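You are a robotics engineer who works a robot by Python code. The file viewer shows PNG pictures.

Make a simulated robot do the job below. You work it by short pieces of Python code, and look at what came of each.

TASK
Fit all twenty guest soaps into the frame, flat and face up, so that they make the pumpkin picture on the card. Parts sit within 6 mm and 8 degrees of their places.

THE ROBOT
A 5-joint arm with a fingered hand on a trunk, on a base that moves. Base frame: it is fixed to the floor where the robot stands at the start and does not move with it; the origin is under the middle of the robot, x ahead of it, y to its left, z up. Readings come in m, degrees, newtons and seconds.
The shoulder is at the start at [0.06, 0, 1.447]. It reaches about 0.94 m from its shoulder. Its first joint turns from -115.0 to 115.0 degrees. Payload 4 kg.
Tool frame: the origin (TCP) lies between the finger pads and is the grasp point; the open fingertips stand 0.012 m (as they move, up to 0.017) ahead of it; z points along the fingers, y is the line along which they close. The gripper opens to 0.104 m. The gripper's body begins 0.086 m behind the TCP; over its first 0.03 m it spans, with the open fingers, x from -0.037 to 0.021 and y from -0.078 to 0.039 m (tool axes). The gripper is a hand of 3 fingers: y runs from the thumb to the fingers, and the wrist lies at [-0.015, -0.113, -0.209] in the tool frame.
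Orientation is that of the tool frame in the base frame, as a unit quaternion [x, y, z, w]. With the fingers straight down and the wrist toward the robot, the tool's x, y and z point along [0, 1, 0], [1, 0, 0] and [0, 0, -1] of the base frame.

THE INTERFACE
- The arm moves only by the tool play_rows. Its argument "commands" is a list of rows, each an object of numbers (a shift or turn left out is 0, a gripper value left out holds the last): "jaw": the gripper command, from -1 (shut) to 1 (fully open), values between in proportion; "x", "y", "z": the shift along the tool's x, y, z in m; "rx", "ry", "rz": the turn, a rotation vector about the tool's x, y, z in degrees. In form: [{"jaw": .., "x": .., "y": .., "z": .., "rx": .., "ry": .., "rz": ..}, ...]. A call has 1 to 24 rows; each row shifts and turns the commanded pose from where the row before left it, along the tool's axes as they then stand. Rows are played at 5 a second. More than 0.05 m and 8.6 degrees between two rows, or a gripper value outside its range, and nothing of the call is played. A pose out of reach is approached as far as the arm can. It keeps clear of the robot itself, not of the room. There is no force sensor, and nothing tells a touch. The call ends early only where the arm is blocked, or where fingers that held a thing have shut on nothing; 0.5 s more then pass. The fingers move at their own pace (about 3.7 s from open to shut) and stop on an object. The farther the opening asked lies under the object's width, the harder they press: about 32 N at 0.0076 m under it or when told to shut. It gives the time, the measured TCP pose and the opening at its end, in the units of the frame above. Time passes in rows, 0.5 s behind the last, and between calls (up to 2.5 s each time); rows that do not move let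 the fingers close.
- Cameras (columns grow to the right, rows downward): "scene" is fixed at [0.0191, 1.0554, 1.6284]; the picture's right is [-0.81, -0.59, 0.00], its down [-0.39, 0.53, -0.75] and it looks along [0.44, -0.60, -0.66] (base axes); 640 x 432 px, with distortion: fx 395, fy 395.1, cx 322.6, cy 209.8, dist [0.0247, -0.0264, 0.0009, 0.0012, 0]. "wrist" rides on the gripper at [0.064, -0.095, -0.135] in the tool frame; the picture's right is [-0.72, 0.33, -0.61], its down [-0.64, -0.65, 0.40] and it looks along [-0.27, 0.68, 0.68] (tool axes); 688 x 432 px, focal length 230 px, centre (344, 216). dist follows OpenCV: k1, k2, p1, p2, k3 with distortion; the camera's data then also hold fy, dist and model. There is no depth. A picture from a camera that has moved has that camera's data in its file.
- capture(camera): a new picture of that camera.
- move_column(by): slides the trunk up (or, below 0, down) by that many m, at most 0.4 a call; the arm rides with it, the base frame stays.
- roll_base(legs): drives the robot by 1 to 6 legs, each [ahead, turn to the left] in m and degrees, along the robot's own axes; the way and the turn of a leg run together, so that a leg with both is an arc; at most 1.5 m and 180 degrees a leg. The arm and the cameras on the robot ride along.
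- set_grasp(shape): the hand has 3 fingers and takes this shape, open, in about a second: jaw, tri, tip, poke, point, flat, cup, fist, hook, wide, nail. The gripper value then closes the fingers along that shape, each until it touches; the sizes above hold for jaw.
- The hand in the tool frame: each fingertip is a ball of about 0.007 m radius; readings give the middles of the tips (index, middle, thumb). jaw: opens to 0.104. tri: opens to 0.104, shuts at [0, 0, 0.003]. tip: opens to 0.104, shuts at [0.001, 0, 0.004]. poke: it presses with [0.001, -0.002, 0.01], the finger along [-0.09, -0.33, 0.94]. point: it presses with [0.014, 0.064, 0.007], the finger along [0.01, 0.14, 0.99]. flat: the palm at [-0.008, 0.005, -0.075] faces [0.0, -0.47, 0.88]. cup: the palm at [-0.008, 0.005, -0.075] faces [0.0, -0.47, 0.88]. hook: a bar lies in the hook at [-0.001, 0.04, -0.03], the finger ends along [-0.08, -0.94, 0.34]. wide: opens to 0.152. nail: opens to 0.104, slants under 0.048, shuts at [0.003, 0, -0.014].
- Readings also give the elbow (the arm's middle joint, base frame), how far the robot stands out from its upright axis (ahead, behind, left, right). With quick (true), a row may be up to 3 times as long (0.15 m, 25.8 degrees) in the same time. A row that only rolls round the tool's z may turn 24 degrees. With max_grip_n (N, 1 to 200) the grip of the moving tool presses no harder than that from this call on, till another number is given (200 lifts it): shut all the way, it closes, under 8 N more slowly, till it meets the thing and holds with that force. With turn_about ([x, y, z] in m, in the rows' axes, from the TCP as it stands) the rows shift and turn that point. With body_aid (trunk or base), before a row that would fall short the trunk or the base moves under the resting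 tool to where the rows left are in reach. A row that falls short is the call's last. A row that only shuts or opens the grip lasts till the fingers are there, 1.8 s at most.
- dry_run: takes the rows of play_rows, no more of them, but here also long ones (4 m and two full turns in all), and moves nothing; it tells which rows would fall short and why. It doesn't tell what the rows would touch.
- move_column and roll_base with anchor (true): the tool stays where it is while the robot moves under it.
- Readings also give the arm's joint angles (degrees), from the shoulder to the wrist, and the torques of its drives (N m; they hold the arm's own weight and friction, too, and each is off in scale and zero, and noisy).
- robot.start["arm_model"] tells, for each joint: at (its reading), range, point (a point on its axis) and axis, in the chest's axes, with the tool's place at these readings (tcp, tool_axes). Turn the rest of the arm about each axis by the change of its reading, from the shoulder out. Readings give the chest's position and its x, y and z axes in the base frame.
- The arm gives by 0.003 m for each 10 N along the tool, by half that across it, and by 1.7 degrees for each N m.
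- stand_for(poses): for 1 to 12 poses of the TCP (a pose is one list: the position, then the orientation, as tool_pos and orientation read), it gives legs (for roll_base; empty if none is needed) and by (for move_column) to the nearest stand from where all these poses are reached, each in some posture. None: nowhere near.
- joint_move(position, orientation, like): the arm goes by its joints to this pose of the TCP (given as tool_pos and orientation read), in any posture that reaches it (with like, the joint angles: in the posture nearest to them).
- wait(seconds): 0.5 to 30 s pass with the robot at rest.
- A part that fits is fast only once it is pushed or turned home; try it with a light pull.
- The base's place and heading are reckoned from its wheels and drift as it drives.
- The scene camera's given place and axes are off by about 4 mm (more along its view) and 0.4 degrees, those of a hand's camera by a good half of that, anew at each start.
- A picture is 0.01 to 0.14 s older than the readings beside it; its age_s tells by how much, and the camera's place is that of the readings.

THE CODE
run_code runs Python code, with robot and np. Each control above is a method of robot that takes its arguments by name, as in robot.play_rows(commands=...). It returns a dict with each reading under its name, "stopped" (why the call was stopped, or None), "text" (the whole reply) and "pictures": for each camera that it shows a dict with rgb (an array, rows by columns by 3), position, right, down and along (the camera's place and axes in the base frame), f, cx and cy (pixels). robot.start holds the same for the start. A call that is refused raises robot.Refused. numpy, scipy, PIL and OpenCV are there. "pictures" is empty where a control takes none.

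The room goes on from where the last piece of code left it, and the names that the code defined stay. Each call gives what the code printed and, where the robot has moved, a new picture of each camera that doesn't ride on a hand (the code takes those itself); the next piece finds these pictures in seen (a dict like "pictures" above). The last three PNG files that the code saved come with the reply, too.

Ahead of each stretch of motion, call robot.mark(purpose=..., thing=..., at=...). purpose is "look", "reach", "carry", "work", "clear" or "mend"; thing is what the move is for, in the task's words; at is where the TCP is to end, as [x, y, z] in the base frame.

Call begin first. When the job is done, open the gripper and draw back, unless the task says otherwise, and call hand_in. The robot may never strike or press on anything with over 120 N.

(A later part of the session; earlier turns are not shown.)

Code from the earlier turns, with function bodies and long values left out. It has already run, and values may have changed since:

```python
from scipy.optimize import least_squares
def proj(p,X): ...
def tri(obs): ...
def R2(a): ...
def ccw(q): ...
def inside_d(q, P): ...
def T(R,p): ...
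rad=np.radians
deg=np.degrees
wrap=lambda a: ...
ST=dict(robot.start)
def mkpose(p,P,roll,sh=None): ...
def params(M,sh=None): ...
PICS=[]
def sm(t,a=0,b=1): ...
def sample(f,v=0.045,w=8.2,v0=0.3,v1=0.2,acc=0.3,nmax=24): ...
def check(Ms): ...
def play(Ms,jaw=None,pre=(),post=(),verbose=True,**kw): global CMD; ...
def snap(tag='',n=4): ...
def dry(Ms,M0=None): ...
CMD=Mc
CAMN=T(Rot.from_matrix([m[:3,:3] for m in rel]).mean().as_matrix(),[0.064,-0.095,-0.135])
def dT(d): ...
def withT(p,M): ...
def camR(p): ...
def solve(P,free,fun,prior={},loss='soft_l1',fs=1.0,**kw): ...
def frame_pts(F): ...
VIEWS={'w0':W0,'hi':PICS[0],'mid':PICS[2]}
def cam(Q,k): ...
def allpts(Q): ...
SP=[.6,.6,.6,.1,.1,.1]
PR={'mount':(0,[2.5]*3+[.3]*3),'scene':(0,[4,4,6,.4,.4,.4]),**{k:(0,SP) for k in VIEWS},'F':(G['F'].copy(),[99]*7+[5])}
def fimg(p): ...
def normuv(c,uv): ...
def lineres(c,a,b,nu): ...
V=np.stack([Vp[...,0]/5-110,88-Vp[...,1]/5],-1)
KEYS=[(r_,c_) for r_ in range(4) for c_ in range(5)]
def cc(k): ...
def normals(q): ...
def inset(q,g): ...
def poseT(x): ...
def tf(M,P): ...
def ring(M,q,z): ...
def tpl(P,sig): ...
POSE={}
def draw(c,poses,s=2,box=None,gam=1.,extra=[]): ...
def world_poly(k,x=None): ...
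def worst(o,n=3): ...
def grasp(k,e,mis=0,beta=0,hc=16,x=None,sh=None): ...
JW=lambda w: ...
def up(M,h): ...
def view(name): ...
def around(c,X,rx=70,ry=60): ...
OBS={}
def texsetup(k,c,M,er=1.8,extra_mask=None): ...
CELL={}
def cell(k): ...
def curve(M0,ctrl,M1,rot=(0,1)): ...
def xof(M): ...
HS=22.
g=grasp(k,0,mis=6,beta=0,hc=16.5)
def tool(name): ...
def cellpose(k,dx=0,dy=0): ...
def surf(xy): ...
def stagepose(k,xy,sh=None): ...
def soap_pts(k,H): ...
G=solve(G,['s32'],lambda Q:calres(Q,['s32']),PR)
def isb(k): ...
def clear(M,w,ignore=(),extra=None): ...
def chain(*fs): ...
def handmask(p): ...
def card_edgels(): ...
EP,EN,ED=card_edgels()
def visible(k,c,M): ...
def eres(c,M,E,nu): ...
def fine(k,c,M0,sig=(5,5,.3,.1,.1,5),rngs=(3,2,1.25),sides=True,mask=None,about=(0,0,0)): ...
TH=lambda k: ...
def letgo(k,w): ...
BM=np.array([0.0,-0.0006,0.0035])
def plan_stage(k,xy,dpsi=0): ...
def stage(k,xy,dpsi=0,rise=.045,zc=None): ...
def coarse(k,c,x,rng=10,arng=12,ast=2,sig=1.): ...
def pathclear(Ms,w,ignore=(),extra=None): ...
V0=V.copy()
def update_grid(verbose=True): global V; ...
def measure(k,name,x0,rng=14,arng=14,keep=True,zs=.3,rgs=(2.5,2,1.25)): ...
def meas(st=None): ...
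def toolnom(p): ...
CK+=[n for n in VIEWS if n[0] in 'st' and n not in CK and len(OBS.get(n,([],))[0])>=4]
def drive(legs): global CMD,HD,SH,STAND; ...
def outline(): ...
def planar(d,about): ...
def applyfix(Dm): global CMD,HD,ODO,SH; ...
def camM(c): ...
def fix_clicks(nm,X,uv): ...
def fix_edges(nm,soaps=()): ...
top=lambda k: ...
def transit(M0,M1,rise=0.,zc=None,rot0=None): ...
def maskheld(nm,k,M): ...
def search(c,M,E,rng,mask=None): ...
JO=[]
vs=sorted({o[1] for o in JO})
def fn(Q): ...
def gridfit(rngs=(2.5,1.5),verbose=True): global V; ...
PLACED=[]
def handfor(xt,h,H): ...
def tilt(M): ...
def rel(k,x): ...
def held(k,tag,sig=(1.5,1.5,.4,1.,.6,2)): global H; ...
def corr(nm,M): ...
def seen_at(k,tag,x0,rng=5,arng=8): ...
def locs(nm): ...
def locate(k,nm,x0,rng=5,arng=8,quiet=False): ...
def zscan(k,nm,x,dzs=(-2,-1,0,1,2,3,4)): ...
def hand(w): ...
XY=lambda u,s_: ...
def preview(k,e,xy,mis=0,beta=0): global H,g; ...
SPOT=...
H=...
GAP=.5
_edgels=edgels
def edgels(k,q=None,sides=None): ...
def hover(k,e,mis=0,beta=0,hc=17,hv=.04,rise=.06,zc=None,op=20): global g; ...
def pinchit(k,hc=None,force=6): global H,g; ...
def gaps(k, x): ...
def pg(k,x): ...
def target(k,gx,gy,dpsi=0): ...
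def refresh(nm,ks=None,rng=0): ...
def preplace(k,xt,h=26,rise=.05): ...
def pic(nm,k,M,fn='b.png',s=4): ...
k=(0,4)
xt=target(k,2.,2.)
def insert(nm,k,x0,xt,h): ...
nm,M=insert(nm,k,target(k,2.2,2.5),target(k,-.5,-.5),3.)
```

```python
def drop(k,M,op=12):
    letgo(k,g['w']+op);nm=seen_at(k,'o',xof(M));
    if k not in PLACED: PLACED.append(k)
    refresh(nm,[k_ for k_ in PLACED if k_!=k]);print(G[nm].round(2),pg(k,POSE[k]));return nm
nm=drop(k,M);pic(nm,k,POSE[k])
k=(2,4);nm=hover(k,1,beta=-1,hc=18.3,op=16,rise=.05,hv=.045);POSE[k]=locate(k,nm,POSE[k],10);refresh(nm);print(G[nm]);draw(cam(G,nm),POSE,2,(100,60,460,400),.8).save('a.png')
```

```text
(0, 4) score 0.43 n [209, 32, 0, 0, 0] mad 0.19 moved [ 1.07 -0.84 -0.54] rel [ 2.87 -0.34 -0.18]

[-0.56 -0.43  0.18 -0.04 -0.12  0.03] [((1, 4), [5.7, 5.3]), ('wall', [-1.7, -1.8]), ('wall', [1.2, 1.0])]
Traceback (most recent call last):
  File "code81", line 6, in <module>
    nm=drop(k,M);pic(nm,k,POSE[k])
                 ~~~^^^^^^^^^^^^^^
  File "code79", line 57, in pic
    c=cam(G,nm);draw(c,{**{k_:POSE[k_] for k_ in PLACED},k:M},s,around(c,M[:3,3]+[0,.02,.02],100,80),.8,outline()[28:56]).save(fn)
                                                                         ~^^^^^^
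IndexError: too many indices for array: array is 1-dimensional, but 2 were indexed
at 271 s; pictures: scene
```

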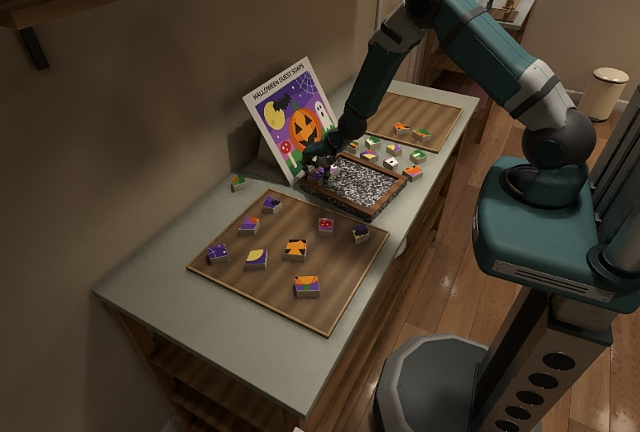

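```python
def pic(nm,k,M,fn='b.png',s=4):
    M=M if np.ndim(M)==2 else poseT(M)
    c=cam(G,nm);draw(c,{**{k_:POSE[k_] for k_ in PLACED},k:M},s,around(c,M[:3,3]+[0,.02,.02],100,80),.8,outline()[28:56]).save(fn)
def trisoap(k,names):
    ob=[]
    for n in names:
        x=locate(k,n,POSE[k],4,4);c=cam(G,n);ob.append((c,proj(c,tf(poseT(x),[0,0,HS/1000]))))
    X,res=tri(ob);print('top',X*1000,rel(k,np.r_[X[:2]*1000,0,X[2]*1000-HS]),res)
for n in ('s04_41','s02_44','s20_59','s22_47'): locs(n);print(G[n].round(2),len(OBS[n][1]))
trisoap((1,4),['o14_38','s04_41','s02_44','s20_59','s22_47']);pic(nm,k,POSE[k])
```

```text
[ 0.09 -0.2  -0.2   0.04  0.03  0.04] 11
[ 0.61  0.78  0.14 -0.    0.18  0.35] 0
[-0.46 -0.18 -0.15  0.03 -0.07 -0.03] 23
[-0.17 -0.55 -0.15  0.06 -0.05  0.02] 7
(1, 4) score 0.29 n [104, 43, 0, 0, 0] mad 0.37 moved [-0.05  0.14 -0.27] rel [-1.33 -4.18  0.04]
(1, 4) score 0.5 n [144, 53, 10, 0, 0] mad 0.18 moved [-1.9  -1.34 -0.35] rel [-3.17 -5.67 -0.04]
(1, 4) score 0.1 n [21, 23, 5, 0, 0] mad 0.09 moved [-2.98 -2.97 -2.33] rel [-4.23 -7.3  -2.02]
(1, 4) score 0.55 n [144, 53, 10, 0, 0] mad 0.15 moved [-0.59 -1.34 -0.3 ] rel [-1.85 -5.66  0.  ]
(1, 4) score 0.36 n [133, 67, 8, 0, 0] mad 0.37 moved [-0.98 -3.55 -0.66] rel [-2.23 -7.87 -0.36]
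top [600.5647 232.715  905.2007] [-2.35 -3.56  0.3   1.6 ] [array([0.3, 0.2]), array([ 0.1, -0.4]), array([-0.5,  0.3]), array([ 0. , -0.2]), array([0.1, 0.1])]
at 271 s; pictures: b.png
```

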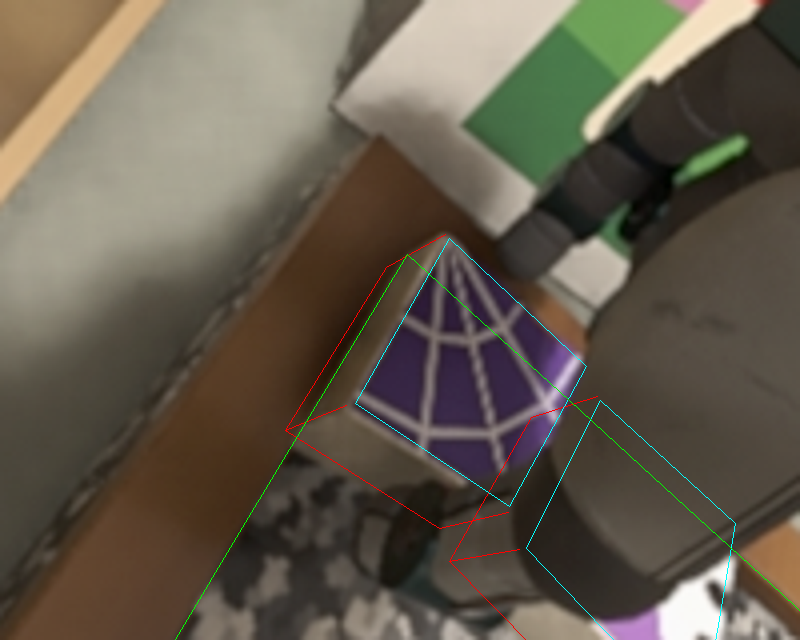

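```python
ZF=883.2
def cellpose(k,dx=0,dy=0):
    Fm=G['F'];p=R2(rad(Fm[2]))@(cc(k)+[dx,dy])+Fm[:2];return np.array([p[0],p[1],Fm[2],ZF])
def seen_at(k,tag,x0,rng=5,arng=8):
    nm='%s%d%d_%d'%(tag,*k,len(PICS));view(nm);POSE[k]=np.r_[x0[:3],ZF];locs(nm)
    POSE[k]=locate(k,nm,POSE[k],rng,arng);return nm
POSE[(1,4)]=cellpose((1,4),-2.35,-3.56);POSE[(0,4)][3]=ZF;POSE[(0,4)]=locate((0,4),nm,POSE[(0,4)]);o04=nm
k=(2,4);nm=hover(k,1,beta=-1,hc=18.3,op=16,rise=.05,hv=.045);POSE[k]=locate(k,nm,POSE[k],10);refresh(nm);print(G[nm]);draw(cam(G,nm),POSE,2,(0,0,460,400),.8).save('a.png')
```

```text
(0, 4) score 0.42 n [208, 29, 0, 0, 0] mad 0.21 moved [-1.19  0.72  0.09] rel [ 1.68  0.37 -0.09]
phi -15 w 42.5 fr [ 6. -6.] [((1, 1), 6.7), ((2, 4), 7.2), ('table', 9.8)]
rows 9 t 273.5 err [-0.75  1.34  1.6 ] [ 0.044 -0.258 -0.133] w 0.0571 chest z 1.2451
(2, 4) score 0.57 n [42, 31, 49, 0, 0] mad 0.13 moved [ 0.74 -0.49  0.15] at [474.1  49.1 -19.  861.1]

[ 1.0652 -0.4166 -0.486   0.0368  0.0124 -0.0433]
at 274 s; pictures: scene, a.png
```

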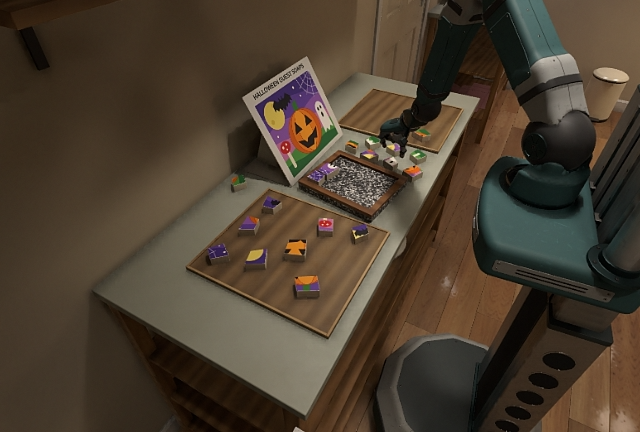

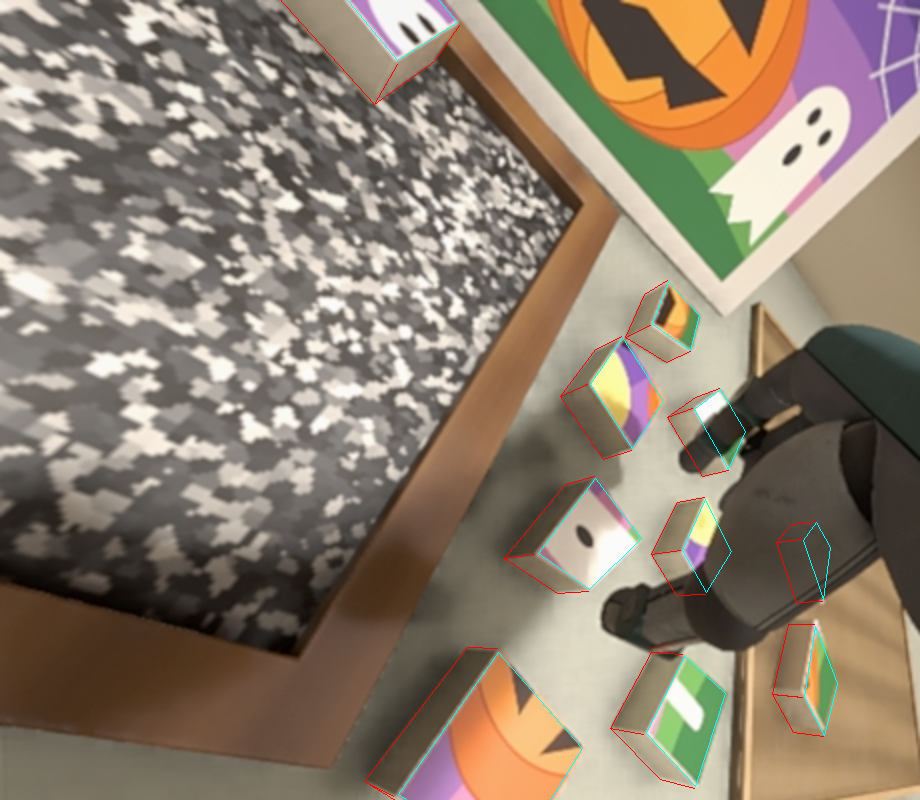

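```python
h24=nm;names=list(VIEWS)
V2=['F1','p14_36','o14_38','s04_41','s20_59','s22_47','p04_62',o04,h24]
BV=[n for n in dict.fromkeys(CK[2:]+vs+V2)]
JO2=[(k_,n,E[E[:,12]==0],nu[E[:,12]==0],sg[E[:,12]==0]) for k_,n,E,nu,sg in JO]
def addobs(k_,n):
    c=cam(G,n);M,info=fine(k_,c,poseT(POSE[k_]),sig=(1.5,1.5,.3,.1,.1,1.5),sides=False)
    if info['n']==0 or info['n'][0]<20: return
    E=edgels(k_);E=E[E[:,12]==0];ii,nu,sg=search(c,M,E,1.5);JO2.append((k_,n,E[ii],nu,sg))
for k_ in ((2,4),(1,1),(3,2),(3,0),(2,1)): addobs(k_,h24)
for n in ('o14_38','s04_41','s20_59',h24): addobs((1,4),n)
addobs((0,4),o04)
ks_=sorted({o[0] for o in JO2});P={**G,**{k_:POSE[k_][:3].copy() for k_ in ks_},'zs':np.array([861.1,ZF,0.]),'st':np.zeros(6),'in':np.zeros(3)}
CEN=T(np.eye(3),[.5,.2,.9]);cache={}
def cam2(Q,n):
    M=toolnom(VIEWS[n])@dT(Q[n])@CAMN@dT(Q['mount'])
    if n in V2: M=CEN@dT(Q['st'])@np.linalg.inv(CEN)@M
    return withT(VIEWS[n],M)
def fixnu(Q,nu): return np.c_[(nu[:,:2]-Q['in'][1:]/230)/(1+Q['in'][0]/100),nu[:,2]]
TN_={n:(normuv(VIEWS['mid'],OBS[n][1][:,:2]),normuv(VIEWS[n],OBS[n][1][:,2:])) for n in BV}
def viewres(Q,n):
    c=cam2(Q,n);X=allpts(Q);r=[lineres(c,X[a][i],X[a][(i+1)%4],fixnu(Q,nu))/.6 for a,i,nu in OBS[n][0]]
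    if len(TN_[n][0]):
        cm=cam2(Q,'mid');d=fixnu(Q,TN_[n][0])@camR(cm).T;Xw=cm['position']+d*((Q['F'][7]/1000-cm['position'][2])/d[:,2])[:,None];cc_=(Xw-c['position'])@camR(c)
        r.append(((cc_[:,:2]/cc_[:,2:])-fixnu(Q,TN_[n][1])[:,:2]).ravel()*230/.15)
    for k_,n_,E,nu,sg in JO2:
        if n_==n:
            E=E.copy();E[:,:2]*=1+Q['zs'][2]/100;r.append(eres(c,poseT(np.r_[Q[k_],Q['zs'][int(k_ in PLACED)]]),E,fixnu(Q,nu))/sg/1.5)
    return np.concatenate(r) if r else np.zeros(0)
def fn(Q):
    base=b''.join(Q[a].tobytes() for a in ['F','C','mount','zs','st','in','mid']+ks_);o=[]
    for n in BV:
        key=(n,base,Q[n].tobytes())
        if key not in cache: cache[key]=viewres(Q,n)
        o.append(cache[key])
    return o
for free_in in ([],['in']):
    Q=solve(P,['F','C','mount','zs','st']+free_in+ks_+BV,fn,{**PR,'st':(0,[1,1,1,.1,.1,.1]),'in':(0,[1,1,1])},loss='cauchy',fs=2,n=10)
    for a in ['F','mount','zs','st']+free_in: print(a,Q[a].round(2),Q['_sd'][a].round(2))
    print(sum(np.log1p((r/2)**2).sum()*4 for r in fn(Q)))
    if not free_in: Q0=Q
```

```text
F [514.85 214.81  -0.29 221.8  177.17  19.74 892.17 881.73] [0.23 0.27 0.05 0.23 0.2  0.04 0.4  0.41]
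mount [ 1.17 -0.4  -2.79 -0.04  0.05 -0.11] [0.23 0.21 0.29 0.04 0.03 0.04]
zs [861.83 883.92  -0.78] [0.41 0.4  0.15]
st [-0.32  0.26  0.26  0.01  0.05 -0.  ] [0.33 0.41 0.27 0.04 0.04 0.04]
1285.9025965283272
F [514.77 215.05  -0.28 221.82 177.54  19.73 892.17 881.69] [0.23 0.27 0.05 0.23 0.21 0.04 0.4  0.41]
mount [ 0.98 -0.67 -2.85  0.01 -0.   -0.11] [0.23 0.22 0.32 0.04 0.04 0.04]
zs [861.93 883.85  -0.77] [0.41 0.4  0.15]
st [-0.47  0.5   0.21 -0.02  0.06  0.02] [0.33 0.42 0.28 0.04 0.04 0.04]
in [-0.01 -0.51 -0.5 ] [0.07 0.14 0.13]
1250.1601217184264
at 274 s; pictures: none, as the robot has not moved
```

```python
for a in ['F','C','mount']+BV: G[a]=Q[a]
for p in VIEWS.values(): p['cx']=343.5;p['cy']=215.5
def view(name):
    p=snap(name);p['cx']=343.5;p['cy']=215.5;fimg(p);handmask(p);VIEWS[name]=p;G[name]=np.zeros(6);PR[name]=(0,SP);return cam(G,name)
applyfix(T(np.eye(3),Q['st'][:3]/1000))
SC=.9935;V=V*SC;V0=V0*SC;EP=EP*SC;_tpl=tpl
def tpl(P,sig): return _tpl(P/SC,sig)
def cellc(k): return np.array([(k[1]-2)*0.044,(1.5-k[0])*0.044])*SC
HS=24.;ZT=.8598;ZF=881.75;TRAY=7.5;GAP=.35;BEV=.95;edgels=_edgels
for k_ in POSE: POSE[k_][3]=ZF if k_ in PLACED else surf(POSE[k_][:2])
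for k_ in ks_: POSE[k_][:3]=Q[k_]
print(pg((0,4),POSE[(0,4)]),pg((1,4),POSE[(1,4)]))
zscan((1,4),'o14_38',POSE[(1,4)],(-2,-1,0,1,2));zscan((2,4),h24,POSE[(2,4)],(-2,-1,0,1,2));zscan((3,0),h24,POSE[(3,0)],(-2,-1,0,1,2))
for k_,ns in (((2,2),['s22_47','s20_59','h20_57']),((0,2),['s02_44','h04_60']),((0,1),['s04_41','s20_59'])):
    try: trisoap(k_,ns)
    except Exception as ex: print(k_,ex)
```

```text
[((1, 4), [5.4, 5.2]), ('wall', [-0.2, -0.2]), ('wall', [0.2, 0.1])] [('wall', [3.7, 3.8]), ((0, 4), [5.3, 5.4])]
(1, 4) o14_38 [(-2, 0.398, 0.81, [0.76, 0.16]), (-1, 0.406, 0.65, [0.52, -0.13]), (0, 0.413, 0.5, [0.26, -0.36]), (1, 0.419, 0.37, [0.01, -0.57]), (2, 0.434, 0.32, [-0.23, -0.92])]
(2, 4) h24_65 [(-2, 0.223, 0.23, [-0.31, -0.14]), (-1, 0.211, 0.18, [-0.49, -0.37]), (0, 0.202, 0.2, [-0.66, -0.6]), (1, 0.216, 0.22, [-0.82, -0.85]), (2, 0.237, 0.26, [-1.02, -1.04])]
(3, 0) h24_65 [(-2, 0.192, 0.27, [-0.27, -0.09]), (-1, 0.185, 0.29, [-0.46, -0.31]), (0, 0.17, 0.32, [-0.69, -0.51]), (1, 0.162, 0.41, [-0.89, -0.75]), (2, 0.157, 0.46, [-1.1, -0.99])]
(2, 2) score 0.49 n [84, 75, 0, 0, 0] mad 0.11 moved [ 0.04  0.31 -0.08] at [478.2 542.3  35.9 867.3]
(2, 2) score 0.42 n [84, 76, 0, 0, 0] mad 0.19 moved [ 0.84  0.94 -0.11] at [479.  542.9  35.9 867.3]
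(2, 2) score 0.55 n [82, 50, 0, 0, 0] mad 0.14 moved [2.47 0.75 0.2 ] at [480.7 542.8  36.2 867.3]
top [479.324  542.5738 892.4088] [-37.04 349.2    0.28 -13.34] [array([ 0.3, -0.2]), array([-0.2,  0.2]), array([-0.1, -0. ])]
(0, 2) score 0.27 n [59, 74, 0, 0, 0] mad 0.3 moved [-0.92  0.89  0.5 ] at [642.9 446.9  13.1 867.3]
(0, 2) score 0.15 n [0, 39, 0, 0, 0] mad 0.14 moved [-0.96  1.82  1.19] at [642.9 447.8  13.8 867.3]
top [642.9855 447.3353 891.2935] [127.08 167.33   0.28 -14.46] [array([-0.5,  0.2]), array([0.2, 0.3])]
(0, 1) score 0.43 n [69, 51, 0, 0, 0] mad 0.26 moved [-0.42  0.27  1.07] at [ 376.   396.  -121.   867.3]
(0, 1) score 0.34 n [55, 31, 0, 0, 0] mad 0.1 moved [ 0.04  0.31 -0.02] at [ 376.5  396.1 -122.   867.3]
top [377.0247 396.2662 891.9175] [-94.91 114.97   0.28 -13.83] [array([-0.,  0.]), array([ 0., -0.])]
at 274 s; pictures: none, as the robot has not moved
```

```python
TRAY=8.
for k_ in POSE: POSE[k_][3]=ZF if k_ in PLACED else surf(POSE[k_][:2])
POSE[k]=locate(k,h24,POSE[k]);HC=19.3
nm,M=pinchit(k,hc=HC)
xt=target(k,2.,2.5);print(pg(k,xt));nm,M=preplace(k,xt,h=28);print(pg(k,xof(M)));pic(nm,k,M)
```

```text
(2, 4) score 0.57 n [41, 31, 49, 0, 0] mad 0.17 moved [0.08 0.19 0.27] at [473.7  49.6 -18.9 859.8]
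rows 6 t 276.3 err [ 1.06 -0.23 -0.48] [-0.042 -0.069 -0.11 ] w 0.0374 chest z 1.2451
w 42.5 [-0.67 -0.31 -0.13 -0.23 -0.4  -0.19] [40, 25, 18, 32, 18] 0.28 tips z [19.2 19.6] [-3.9 -5.9]
[('wall', [2.0, 2.0]), ((1, 4), [2.5, 2.5])]
tilt [-0. -0.] target rel [-0.35 -4.67  0.    0.  ]
rows 9 t 278.5 err [-1.14 -0.41  0.69] [ 0.044  0.008 -0.021] w 0.0361 chest z 1.2451
p24_67 loc [-0.5  -0.28  0.21  0.16 -0.04  0.03] 23 held [-0.05  0.54  0.24 -0.94  0.55 -0.77] [40, 24, 19, 34, 18] 0.22 rel [-1.28 -4.87 -0.84 28.46] tilt [-1.   0.7]
(1, 4) [-1.92, -2.93, -0.02] (0.2); (0, 4) [1.63, 1.06, -0.06] (0.2); 
[('wall', [3.3, 2.7]), ((1, 4), [3.0, 2.3])]
at 279 s; pictures: scene, b.png
```

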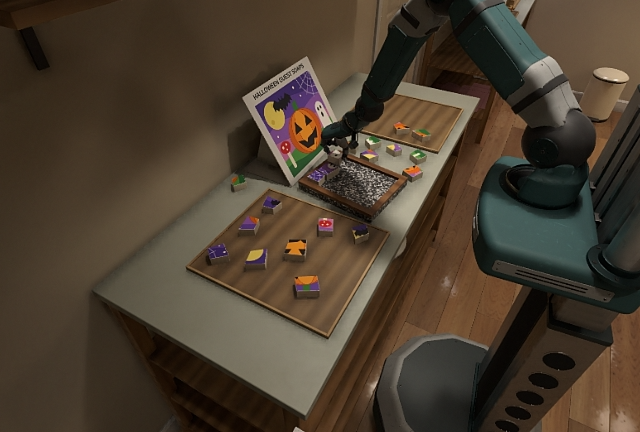

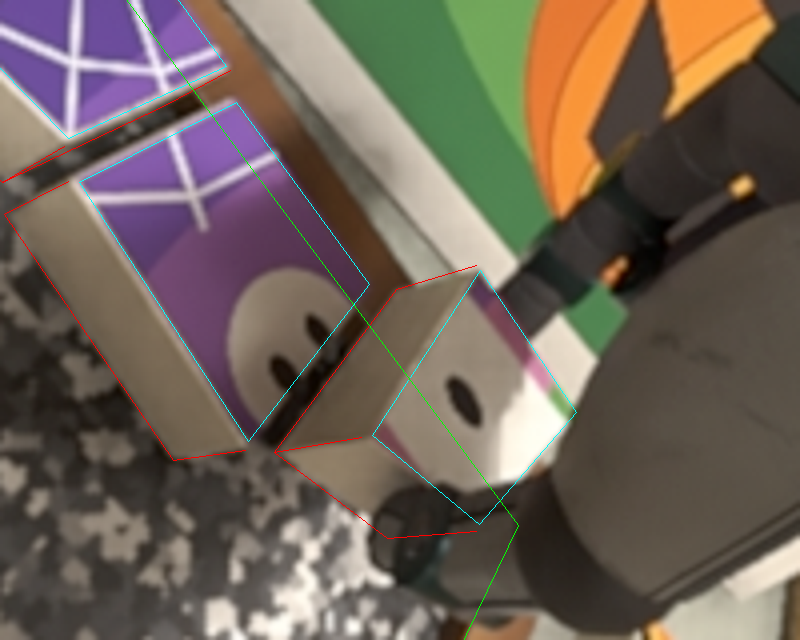

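```python
nm,M=insert(nm,k,target(k,2.,2.3),target(k,.2,-4.6),2.5);refresh(nm,rng=7);print(pg(k,xof(M)),pg((1,4),POSE[(1,4)]));pic(nm,k,M)
```

```text
tilt [-1.2 -0.1] fingers [('frame', 2.9), ((1, 4), 5.3), ('floor', 13.1)]
rows 9 t 280.5 err [-0.64 -1.11 -0.21] [ 0.038 -0.13  -0.157] w 0.0359 chest z 1.2451
q24_68 loc [-0.87 -0.46  0.3  -0.   -0.09  0.12] 18 held [ 0.19 -0.29 -0.36  0.4  -0.52  0.5 ] [40, 24, 19, 14, 8] 0.21 rel [1.87 0.72 0.3  2.04] tilt [-0.8 -0.8]
(0, 4) [1.41, 1.07, -0.17] (0.2); 
[('wall', [-0.4, -0.1]), ((1, 4), [-3.0, -2.7])] [('wall', [3.6, 3.6]), ((0, 4), [5.1, 5.2])]
at 281 s; pictures: scene, b.png
```

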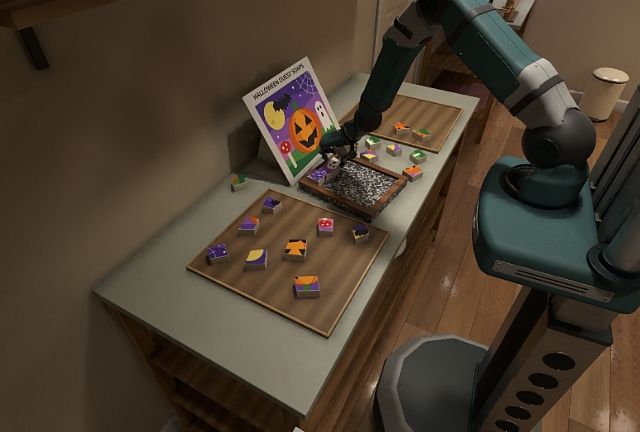

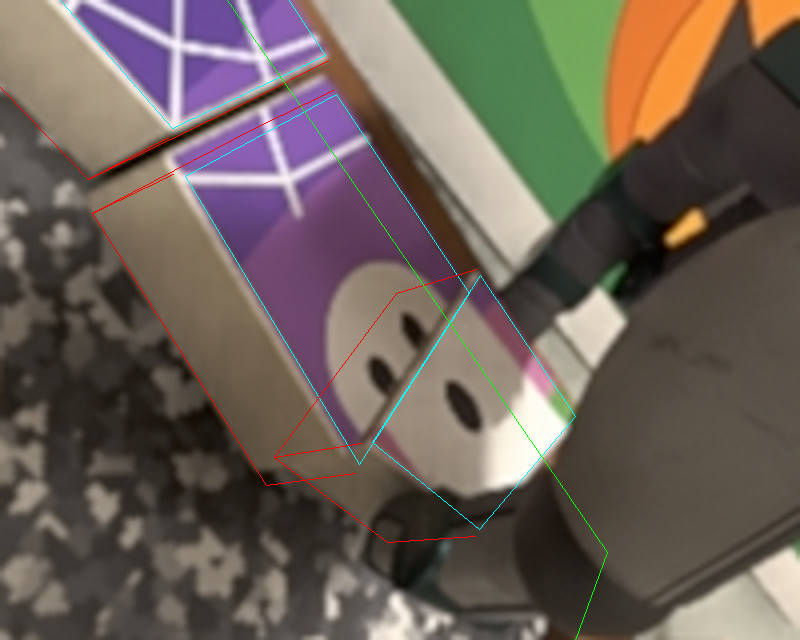

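```python
def visfrac(k,c):
    E=edgels(k);u=proj(c,tf(poseT(POSE[k]),E[:,:3]/1000));ok=(u[:,0]>4)&(u[:,0]<683)&(u[:,1]>4)&(u[:,1]<427)
    return (c['mask'][u[ok,1].astype(int),u[ok,0].astype(int)]==0).sum()/len(E)
def refresh(nm,ks=None,rng=3):
    c=cam(G,nm)
    for k_ in (PLACED if ks is None else ks):
        if visfrac(k_,c)<.6 or np.linalg.norm(c['position']-poseT(POSE[k_])[:3,3])>.3: continue
        x=locate(k_,nm,POSE[k_],rng=rng,arng=4,quiet=True);d=x-POSE[k_];POSE[k_]=x
        print(k_,rel(k_,x)[:3].round(1).tolist(),'(%.1f)'%np.hypot(*d[:2]),end='; ')
    print()
refresh(nm,rng=6);print(pg(k,xof(M)),pg((1,4),POSE[(1,4)]))
nm=drop(k,M)
def fetch(k,op=16,mis=0,beta=-.5):
    nm=hover(k,1,mis=mis,beta=beta,hc=HC,op=op,rise=.05,hv=.045);x0=POSE[k];POSE[k]=locate(k,nm,POSE[k],10);assert np.hypot(*(POSE[k]-x0)[:2])<6
    return pinchit(k)
k=(3,4);nm,M=fetch(k)
xt=target(k,2.,2.);print(pg(k,xt));nm,M=preplace(k,xt,h=28);print(pg(k,xof(M)));pic(nm,k,M)
```

```text
(1, 4) [-2.0, 0.1, 0.2] (3.0); (0, 4) [1.4, 1.1, -0.1] (0.0); 
[('wall', [-0.4, -0.1]), ((1, 4), [0.1, 0.2])] [('wall', [3.6, 3.7]), ((0, 4), [2.0, 2.3])]
(2, 4) score 0.41 n [41, 18, 35, 0, 0] mad 0.24 moved [-0.    0.29 -0.04] rel [1.86 1.01 0.26]
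(1, 4) [-1.8, 0.5, -0.2] (0.5); (0, 4) [1.4, 1.0, -0.1] (0.0); 
[-0.57 -0.46  0.62 -0.03 -0.09  0.03] [('wall', [-0.3, -0.1]), ((1, 4), [0.1, 0.5])]
phi -9 w 42.5 fr [-3.  3.] [((3, 4), 7.3), ((1, 0), 9.0), ('table', 10.7)]
rows 8 t 283.6 err [ 0.2  -0.02  2.05] [ 0.04   0.106 -0.171] w 0.0594 chest z 1.2452
(3, 4) score 0.59 n [67, 41, 28, 0, 0] mad 0.15 moved [ 0.24 -0.21 -0.1 ] at [590.3 -27.7 -17.4 859.8]
rows 6 t 286.6 err [-0.34 -0.9   0.25] [-0.21   0.012  0.099] w 0.0371 chest z 1.2451
w 42.5 [-1.08  0.33 -0.05 -0.31 -0.23 -0.16] [67, 20, 23, 29, 14] 0.2 tips z [20.3 20.2] [-3.6 -6.1]
[('wall', [1.6, 1.6]), ('wall', [2.0, 2.0]), ((2, 4), [2.1, 1.9])]
tilt [-1.4  0.1] target rel [-0.35  0.25  0.    0.  ]
rows 9 t 288.9 err [ 0.7  -0.52  0.84] [-0.316 -0.153  0.056] w 0.037 chest z 1.2451
p34_72 loc [-0.21 -0.33  0.12 -0.02 -0.07 -0.08] 20 held [ 0.29  0.02 -0.37  0.93 -0.7   0.25] [67, 20, 17, 31, 15] 0.18 rel [ 0.6  -0.55  0.35 27.92] tilt [-0.7 -0.7]
(1, 4) [-2.3, 0.6, 0.6] (0.5); (0, 4) [1.5, 1.4, -0.4] (0.4); (2, 4) [1.7, 1.2, 0.1] (0.2); 
[('wall', [0.7, 0.9]), ('wall', [0.9, 1.2]), ((2, 4), [2.6, 2.8])]
at 289 s; pictures: scene, b.png
```

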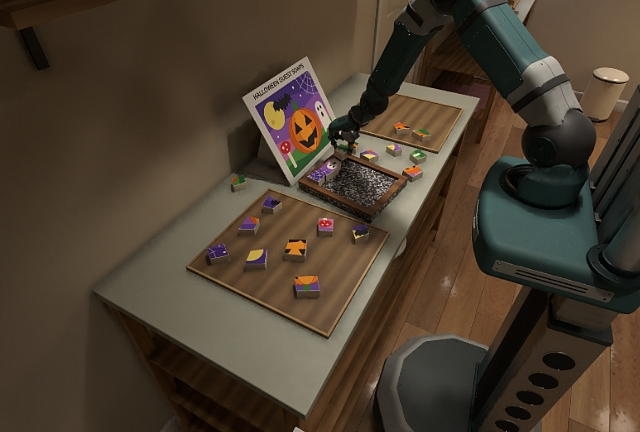

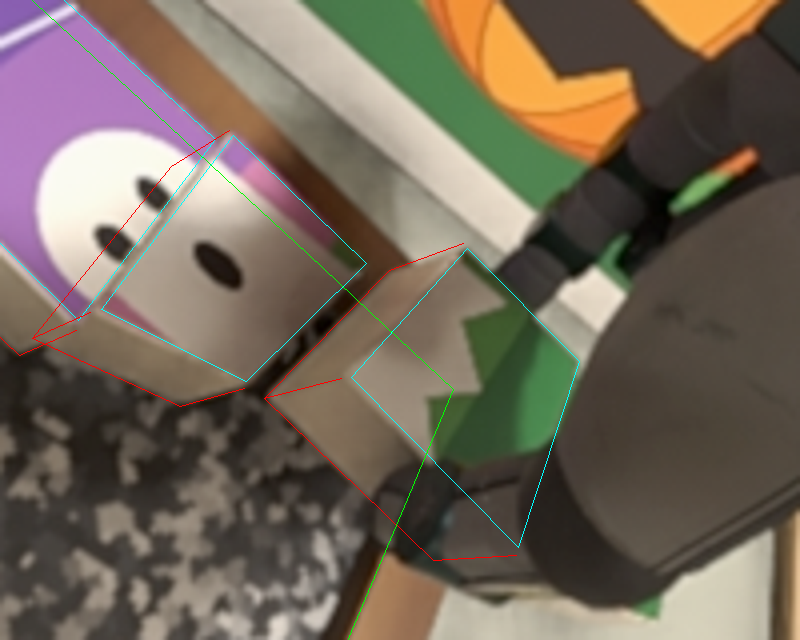

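```python
def insert2(nm,k,wps):
    W=[corr(nm,handfor(x,h,H)) for x,h in wps];pts=np.array([CMD[:3,3]]+[M[:3,3] for M in W]);a,b=params(CMD),params(W[-1])
    s_=np.r_[0,np.cumsum(np.linalg.norm(np.diff(pts,axis=0)*[2,2,1],axis=1))];s_/=s_[-1]
    f=lambda t:mkpose([np.interp(t,s_,pts[:,i]) for i in range(3)],a['P']+(b['P']-a['P'])*sm(t,0,s_[1]),a['roll']+(b['roll']-a['roll'])*sm(t,0,s_[1]))
    n=int(np.ceil(np.linalg.norm(np.diff(pts,axis=0)*[2,2,1],axis=1).sum()/.004));Ms=[f(t) for t in np.arange(1,n+1)/n]
    cl=clear(W[-1],(g['w']-3)/1000,[k]);print('tilt',tilt(W[-1]@H),'fingers',worst(cl));assert min(cl.values())>-.0005
    play(Ms);return held(k,'q')
nm,M=insert2(nm,k,[(target(k,2.,2.),25.5),(target(k,2.,2.),20),(target(k,2.,0),12),(target(k,2.,-.3),7),(target(k,.3,-1.),2.5)]);refresh(nm);print(pg(k,xof(M)))
assert rel(k,xof(M))[3]<4.5
nm=drop(k,M);pic(nm,k,POSE[k])
```

```text
tilt [ 0.1 -0. ] fingers [('frame', 3.4), ((2, 4), 5.1), ('floor', 13.9)]
rows 8 t 290.8 err [ 1.04 -0.93  0.67] [ 0.165 -0.13  -0.277] w 0.0372 chest z 1.2451
q34_73 loc [-0.47 -0.27  0.19  0.   -0.04  0.09] 17 held [ 0.19 -0.1  -0.17  0.62 -0.46  0.11] [67, 21, 27, 14, 13] 0.15 rel [ 1.28  3.4  -0.07  2.75] tilt [ 0.8 -0.6]
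(1, 4) [-2.3, 1.2, 0.4] (0.6); (0, 4) [0.8, 1.1, -0.3] (0.7); (2, 4) [1.7, 1.7, -0.0] (0.5); 
[('wall', [4.8, 4.7]), ('wall', [0.4, 0.3]), ((2, 4), [-0.8, -0.9])]
(3, 4) score 0.36 n [67, 22, 28, 0, 0] mad 0.18 moved [-0.12 -0.47  0.11] rel [1.16 2.93 0.05]
(1, 4) [-2.3, 1.5, 0.4] (0.2); (0, 4) [1.5, 1.4, -0.4] (0.7); (2, 4) [1.8, 2.0, 0.3] (0.4); 
[-0.35 -0.04  0.22 -0.01 -0.06  0.09] [('wall', [4.3, 4.3]), ('wall', [0.5, 0.5]), ((2, 4), [0.1, -0.0])]
at 292 s; pictures: scene, b.png
```

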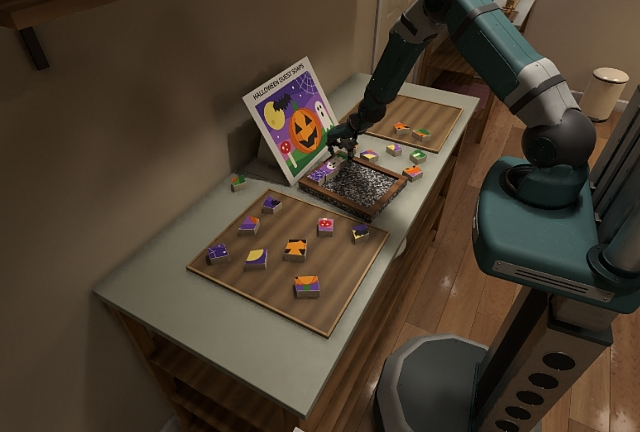

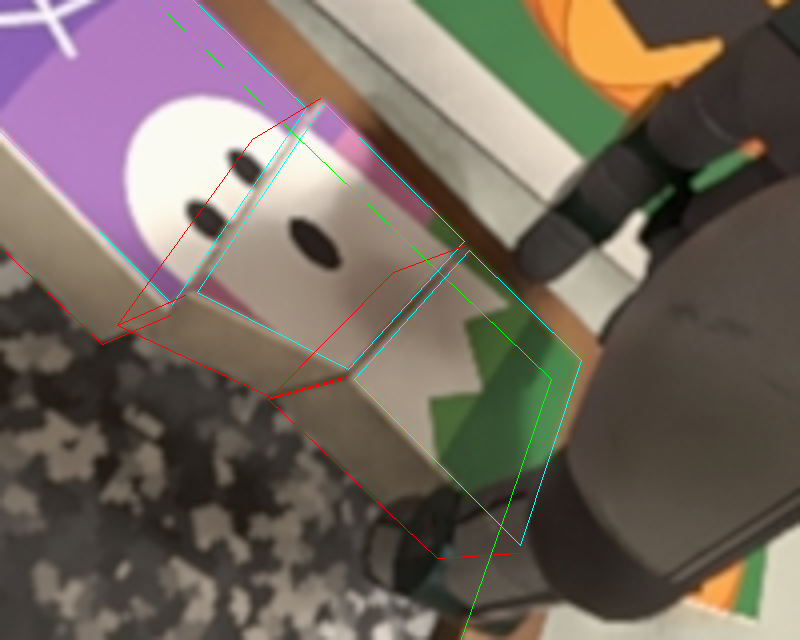

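```python
def twist_rows(k,H,over=0.):
    pr=params(handfor(np.r_[cellpose(k)[:2],cellpose(k)[2]+over,ZF],13,H));a=params(CMD);pm=tf(CMD,BM)
    def f(t):
        P=a['P']+(pr['P']-a['P'])*t;ro=a['roll']+(pr['roll']-a['roll'])*t;p=pm-[0,0,.0008*t]
        return mkpose(p-mkpose(p,P,ro)[:3,:3]@BM,P,ro)
    return sample(f,w=6)
def twist(k,M,over=0.):
    global H
    Ms=twist_rows(k,H,over);pc=pathclear(Ms,g['w']/1000,[k]);check(Ms);assert min(pc.values())>.003,worst(pc)
    az=lambda A_:deg(np.arctan2(A_[1,1],A_[0,1]));Mn=planar([0,0,az(Ms[-1])-az(CMD)],tf(CMD,BM))@M
    robot.mark(purpose='carry',thing=TH(k),at=handfor(cellpose(k),13,H)[:3,3].tolist());play(Ms)
    nm='t%d%d_%d'%(*k,len(PICS));view(nm);POSE[k]=np.r_[xof(Mn)[:3],POSE[k][3]];locs(nm)
    M,info=fine(k,cam(G,nm),poseT(POSE[k]),sig=(2,2,.4,2,.7,3),about=(0,0,17));H=np.linalg.inv(tool(nm))@M
    print('twisted',info['d'],info['n'],info['mad'],'tips z',(tf(np.linalg.inv(H),np.array(ST['fingertips']))[[0,2],2]*1000).round(1));return nm,M
k=(0,3);nm,M=fetch(k,op=18);nm,M=twist(k,M)
xt=target(k,2.5,2.);print(pg(k,xt));nm,M=preplace(k,xt,h=28);print(pg(k,xof(M)));pic(nm,k,M)
```

```text
phi -23 w 43.5 fr [ 2. -2.] [((0, 3), 7.6), ('trayL', 11.2), ('trayLrim', 18.5)]
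rows 15 t 295.6 err [ 0.07 -1.46  0.08] [-0.067 -0.047  0.113] w 0.0616 chest z 1.2451
(0, 3) score 0.53 n [105, 73, 0, 0, 0] mad 0.19 moved [-0.39  0.48  0.29] at [627.5 666.4  52.  867.8]
rows 6 t 298.6 err [-0.41 -1.05 -1.11] [ 0.155  0.119 -0.148] w 0.0383 chest z 1.2451
w 43.5 [-0.11  0.75  0.25  0.19 -0.49 -0.02] [90, 41, 0, 32, 18] 0.21 tips z [19.2 18.6] [-4.4 -6.3]
rows 6 t 300.1 err [0.19 0.25 0.65] [-0.074 -0.251  0.162] w 0.0374 chest z 1.2452
twisted [0.45 0.64 0.53 4.36 0.53 0.38] [91, 44, 0, 31, 18] 0.21 tips z [19.2 18.7]
[((0, 4), [2.4, 2.6]), ('wall', [2.0, 2.0])]
tilt [4.5 0.6] target rel [-0.11 -0.63  0.    0.  ]
rows 14 t 303.3 err [-0.54  0.49  0.65] [-0.02   0.1   -0.052] w 0.0372 chest z 1.2451
p03_78 loc [-0.37 -0.32 -0.22  0.09  0.04  0.11] 19 held [-0.41  0.44  0.19  8.67  1.47  0.02] [90, 33, 0, 30, 17] 0.26 rel [-1.65  4.28 -0.1  29.61] tilt [13.2  2.2]

[((0, 4), [3.5, 3.7]), ('wall', [-2.9, -3.0])]
at 303 s; pictures: scene, b.png
```

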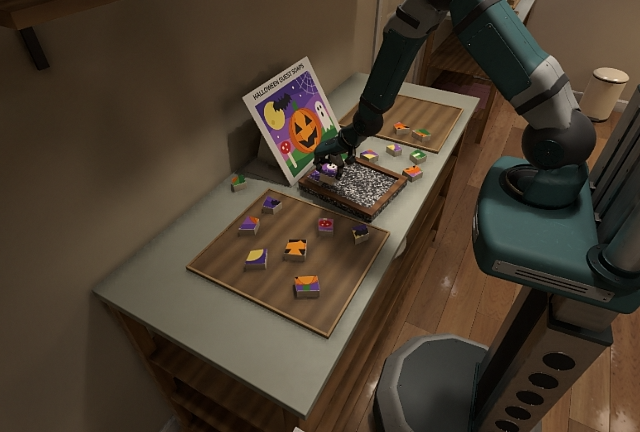

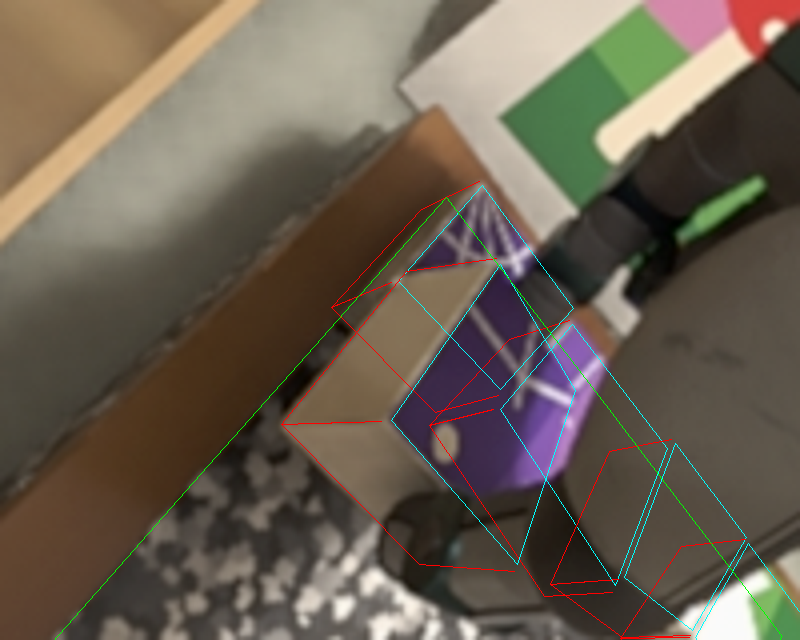

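```python
p=VIEWS[nm];M,info=fine(k,cam(G,nm),M,sig=(1.5,1.5,.5,5,1,2),mask=p['hmask'],about=(0,0,19));H=np.linalg.inv(tool(nm))@M;print(info,tilt(M),rel(k,xof(M)))
def wallgaps(k,M):
    P=ring(M,inset(cell(k),GAP),0);fi=ccw(frame_pts(G['F'])[1][:,:2]);return (inside_d(fi,P[:,:2])*1000).round(1),(P[:,2]*1000-ZF).round(1)
for gy in (5,6,7):
    Mh=handfor(target(k,.3,gy),14.5,H);print(gy,wallgaps(k,Mh@H),tilt(Mh@H),worst(clear(Mh,.0405,[k])))
```

```text
{'d': array([-0.44,  0.37,  0.33,  0.85,  0.08,  0.16]), 'sd': array([0.28, 0.24, 0.25, 0.27, 0.24, 0.16]), 'n': [90, 35, 0, 31, 17], 'mad': 0.21} [14.1  2.2] [-2.1   4.84  0.05 30.1 ]
5 (array([45.7, 38.1,  1.1,  1.3]), array([10. , 10.5, 19.8, 21.2])) [13.9  1.8] [((0, 4), 0.2), ((1, 4), 12.2), ('floor', 24.3)]
6 (array([46.7, 39.1,  2.1,  2.4]), array([10. , 10.6, 19.7, 21.2])) [13.8  1.8] [((0, 4), 0.3), ((1, 4), 11.3), ('floor', 24.3)]
7 (array([47.7, 39.6,  3.2,  3.4]), array([10.1, 10.6, 19.7, 21.1])) [13.7  1.8] [((0, 4), 0.3), ((1, 4), 10.4), ('floor', 24.3)]
at 303 s; pictures: none, as the robot has not moved
```

```python
nm,M=insert2(nm,k,[(target(k,2.5,5.5),24),(target(k,2.,5.5),16),(target(k,0,5.5),14.5)]);print(wallgaps(k,M),pg(k,xof(M)))
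assert wallgaps(k,M)[0].min()>.6
nm=drop(k,M);pic(nm,k,POSE[k])
```

```text
tilt [13.8  1.8] fingers [((0, 4), -0.6), ((1, 4), 11.0), ('floor', 23.4)]
Traceback (most recent call last):
  File "code92", line 2, in <module>
    nm,M=insert2(nm,k,[(target(k,2.5,5.5),24),(target(k,2.,5.5),16),(target(k,0,5.5),14.5)]);print(wallgaps(k,M),pg(k,xof(M)))
         ~~~~~~~^^^^^^^^^^^^^^^^^^^^^^^^^^^^^^^^^^^^^^^^^^^^^^^^^^^^^^^^^^^^^^^^^^^^^^^^^^^^
  File "code89", line 7, in insert2
    cl=clear(W[-1],(g['w']-3)/1000,[k]);print('tilt',tilt(W[-1]@H),'fingers',worst(cl));assert min(cl.values())>-.0005
                                                                                               ^^^^^^^^^^^^^^^^^^^^^^^
AssertionError
at 303 s; pictures: none, as the robot has not moved
```

```python
def hmin(k,xt,m=.0006):
    # lowest height at which the fingertips clear the neighbours and the rim
    for h in np.arange(1.5,20,.25):
        if min(clear(handfor(xt,h,H),(g['w']-3)/1000,[k]).values())>m: return h
def insert2(nm,k,wps):
    W=[corr(nm,handfor(x,h,H)) for x,h in wps];pts=np.array([CMD[:3,3]]+[M[:3,3] for M in W]);a,b=params(CMD),params(W[-1])
    s_=np.r_[0,np.cumsum(np.linalg.norm(np.diff(pts,axis=0)*[2,2,1],axis=1))];L=s_[-1];s_/=L
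    f=lambda t:mkpose([np.interp(t,s_,pts[:,i]) for i in range(3)],a['P']+(b['P']-a['P'])*sm(t,0,s_[1]),a['roll']+(b['roll']-a['roll'])*sm(t,0,s_[1]))
    n=int(np.ceil(L/.004));play([f(t) for t in np.arange(1,n+1)/n]);return held(k,'q')
h=hmin(k,target(k,0,5.5));print(h)
nm,M=insert2(nm,k,[(target(k,2.5,5.5),24),(target(k,2.,5.5),h+1.5),(target(k,0,5.5),h)]);print(wallgaps(k,M),pg(k,xof(M)))
assert wallgaps(k,M)[0].min()>.6
nm=drop(k,M);pic(nm,k,POSE[k])
```

```text
15.0
rows 6 t 304.7 err [-0.21 -0.12  1.47] [-0.266  0.029 -0.002] w 0.0372 chest z 1.2452
q03_79 loc [-0.39 -0.76 -0.07  0.08 -0.06 -0.04] 17 held [-0.14  0.07  0.02 -0.08 -0.08 -0.26] [90, 34, 0, 32, 17] 0.24 rel [ 1.63 -0.82 -0.16 15.87] tilt [13.5  1.9]
(array([47.2, 39.8,  2.8,  2.8]), array([10.8, 11.2, 20.3, 21.8])) [((0, 4), [0.7, 0.9]), ('wall', [2.2, 2.1])]
(0, 3) score 0.48 n [100, 55, 0, 0, 0] mad 0.18 moved [ 0.19 -5.07 -0.46] rel [ 1.85 -5.89 -0.61]
(0, 4) [2.1, 1.1, 0.0] (0.7); (3, 4) [1.2, 2.5, 0.6] (0.4); 
[-0.43 -0.57  0.02  0.1  -0.06 -0.04] [((0, 4), [1.9, 1.5]), ('wall', [7.5, 7.0])]
at 306 s; pictures: scene, b.png
```

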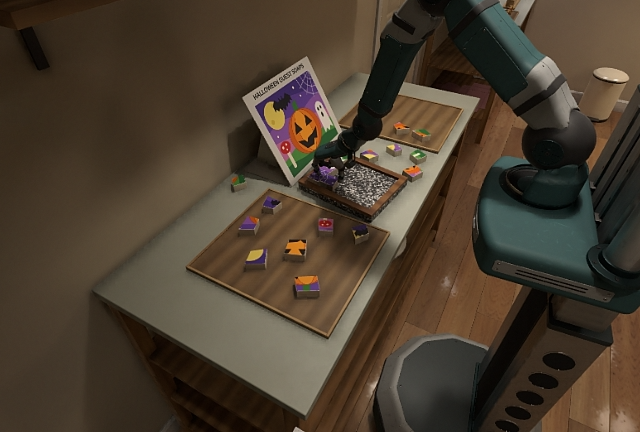

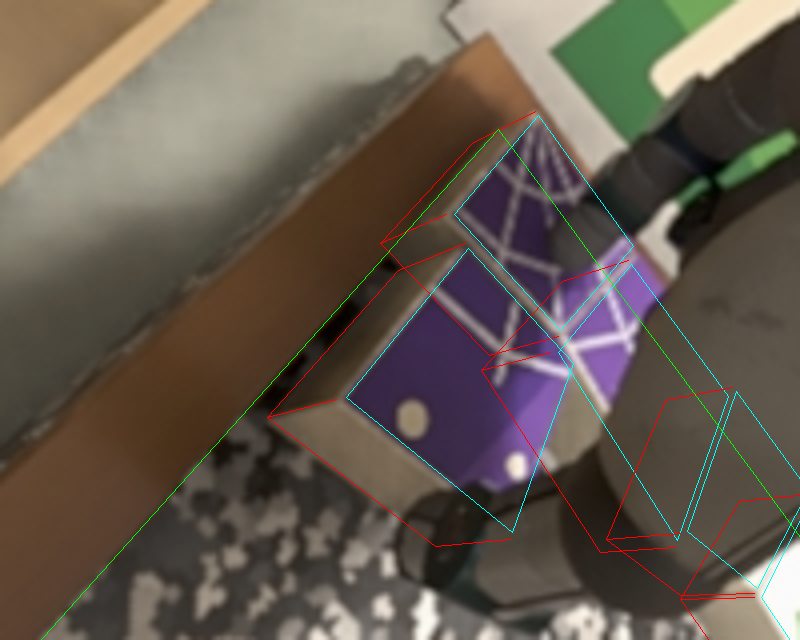

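```python
ORDER=[(r_,c_) for c_ in (4,3,2,1,0) for r_ in range(4)]
def packed(gap=.15):
    global POSE,PLACED
    sv=POSE,PLACED;POSE=dict(POSE);PLACED=[]
    for k_ in ORDER: POSE[k_]=target(k_,gap,gap);PLACED.append(k_)
    o={k_:POSE[k_] for k_ in ORDER};print([pg(k_,o[k_]) for k_ in ((3,0),)]);POSE,PLACED=sv;return o
PACK=packed();print({k_:rel(k_,x)[:2].round(1).tolist() for k_,x in PACK.items()})
def sep(k,x):
    q=world_poly(k,x);o={}
    for k_ in PLACED:
        if k_!=k and abs(k_[0]-k[0])<2 and abs(k_[1]-k[1])<2:
            p=world_poly(k_);o[k_]=round(1000*float(max(max(((b-a[i])@normals(a)[i]).min() for i in range(4)) for a,b in ((p,q),(q,p)))),1)
    return o
k=(1,3);nm,M=fetch(k)
xt=target(k,2.5,2.5);print(sep(k,xt));nm,M=preplace(k,xt,h=29);print(pg(k,xof(M)));pic(nm,k,M)
```

```text
[[('wall', [4.2, 4.2]), ((3, 1), [0.1, 0.1]), ((2, 0), [0.2, 0.2]), ('wall', [5.4, 5.4])]]
{(0, 4): [1.5, 1.2], (1, 4): [1.5, 1.8], (2, 4): [1.5, 2.3], (3, 4): [1.5, 2.9], (0, 3): [2.0, 1.2], (1, 3): [2.0, 1.8], (2, 3): [2.1, 2.3], (3, 3): [2.0, 2.9], (0, 2): [2.6, 1.2], (1, 2): [2.6, 1.8], (2, 2): [2.6, 2.3], (3, 2): [2.6, 2.9], (0, 1): [3.2, 1.2], (1, 1): [3.2, 1.8], (2, 1): [3.2, 2.3], (3, 1): [3.2, 2.9], (0, 0): [3.7, 1.2], (1, 0): [3.7, 1.8], (2, 0): [3.7, 2.3], (3, 0): [3.7, 2.9]}
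phi -1 w 37.7 fr [ 3. -3.] [((1, 3), 7.5), ('trayL', 10.6), ('table', 18.6)]
rows 10 t 308.3 err [-0.23 -0.21  1.2 ] [ 0.     0.191 -0.178] w 0.0527 chest z 1.2452
(1, 3) score 0.29 n [50, 54, 0, 0, 0] mad 0.18 moved [-0.32  0.77 -0.36] at [630.4 545.7  25.9 867.8]
rows 6 t 311.1 err [ 0.48 -0.44  1.  ] [-0.282  0.079  0.176] w 0.0343 chest z 1.2451
w 37.7 [ 0.2   0.56  0.21  0.1  -0.4   0.38] [41, 39, 0, 27, 12] 0.12 tips z [18.  19.4] [-4.3 -6. ]
{(1, 4): 2.3, (0, 4): 11.9, (2, 4): 6.5, (0, 3): 2.3}
tilt [-3.1  0.2] target rel [-5.4  -8.99  0.    0.  ]
rows 12 t 314.1 err [-1.05 -0.57  1.8 ] [-0.085 -0.1    0.123] w 0.0335 chest z 1.2451
p13_83 loc [ 0.69 -0.39  0.14 -0.   -0.11 -0.12] 21 held [ 0.01  0.14  0.19  0.48 -0.02 -0.27] [41, 30, 0, 27, 18] 0.13 rel [-6.28 -9.27 -0.08 29.93] tilt [-2.8  0.1]
(0, 4) [1.9, 1.1, -0.2] (0.2); (0, 3) [1.8, -5.9, -0.5] (0.1); 
[((1, 4), [3.6, 3.1]), ((0, 3), [2.5, 2.8])]
at 314 s; pictures: scene, b.png
```

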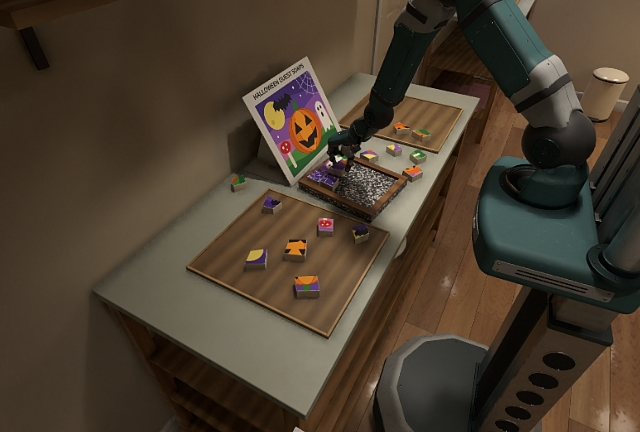

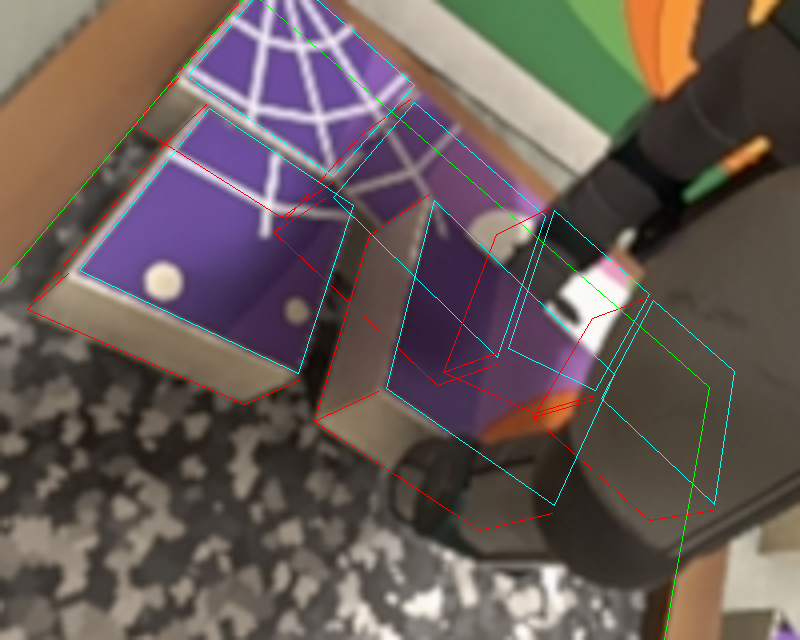

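```python
def home(nm,k,back=(.3,0),ent=(2.5,2.5)):
    x0=target(k,*ent);xt=PACK[k].copy();xt[:2]-=back;h=hmin(k,xt);assert min(sep(k,x0).values())>1.2,sep(k,x0);print('h',h,'entry',rel(k,x0)[:2])
    nm,M=insert2(nm,k,[(x0,25.5),(x0,h+1),(xt,h)]);refresh(nm,rng=8);print(pg(k,xof(M)));return nm,M
nm,M=home(nm,k);pic(nm,k,M)
```

```text
h 14.5 entry [-5.4  -8.98]
rows 11 t 316.6 err [-0.36 -2.12  0.15] [-0.061 -0.305 -0.1  ] w 0.0335 chest z 1.2451
q13_84 loc [-0.02 -0.75  0.11  0.07 -0.09  0.01] 17 held [-0.07  0.02  0.1  -0.3  -0.38  0.22] [41, 32, 0, 18, 18] 0.19 rel [ 2.02 -0.3   0.15 14.02] tilt [-2.3 -0.3]
(0, 4) [2.0, 1.2, -0.2] (0.1); (0, 3) [1.6, -1.3, 0.3] (4.6); 
[((1, 4), [-3.6, -3.9]), ((0, 3), [-0.1, -0.3])]
at 317 s; pictures: scene, b.png
```

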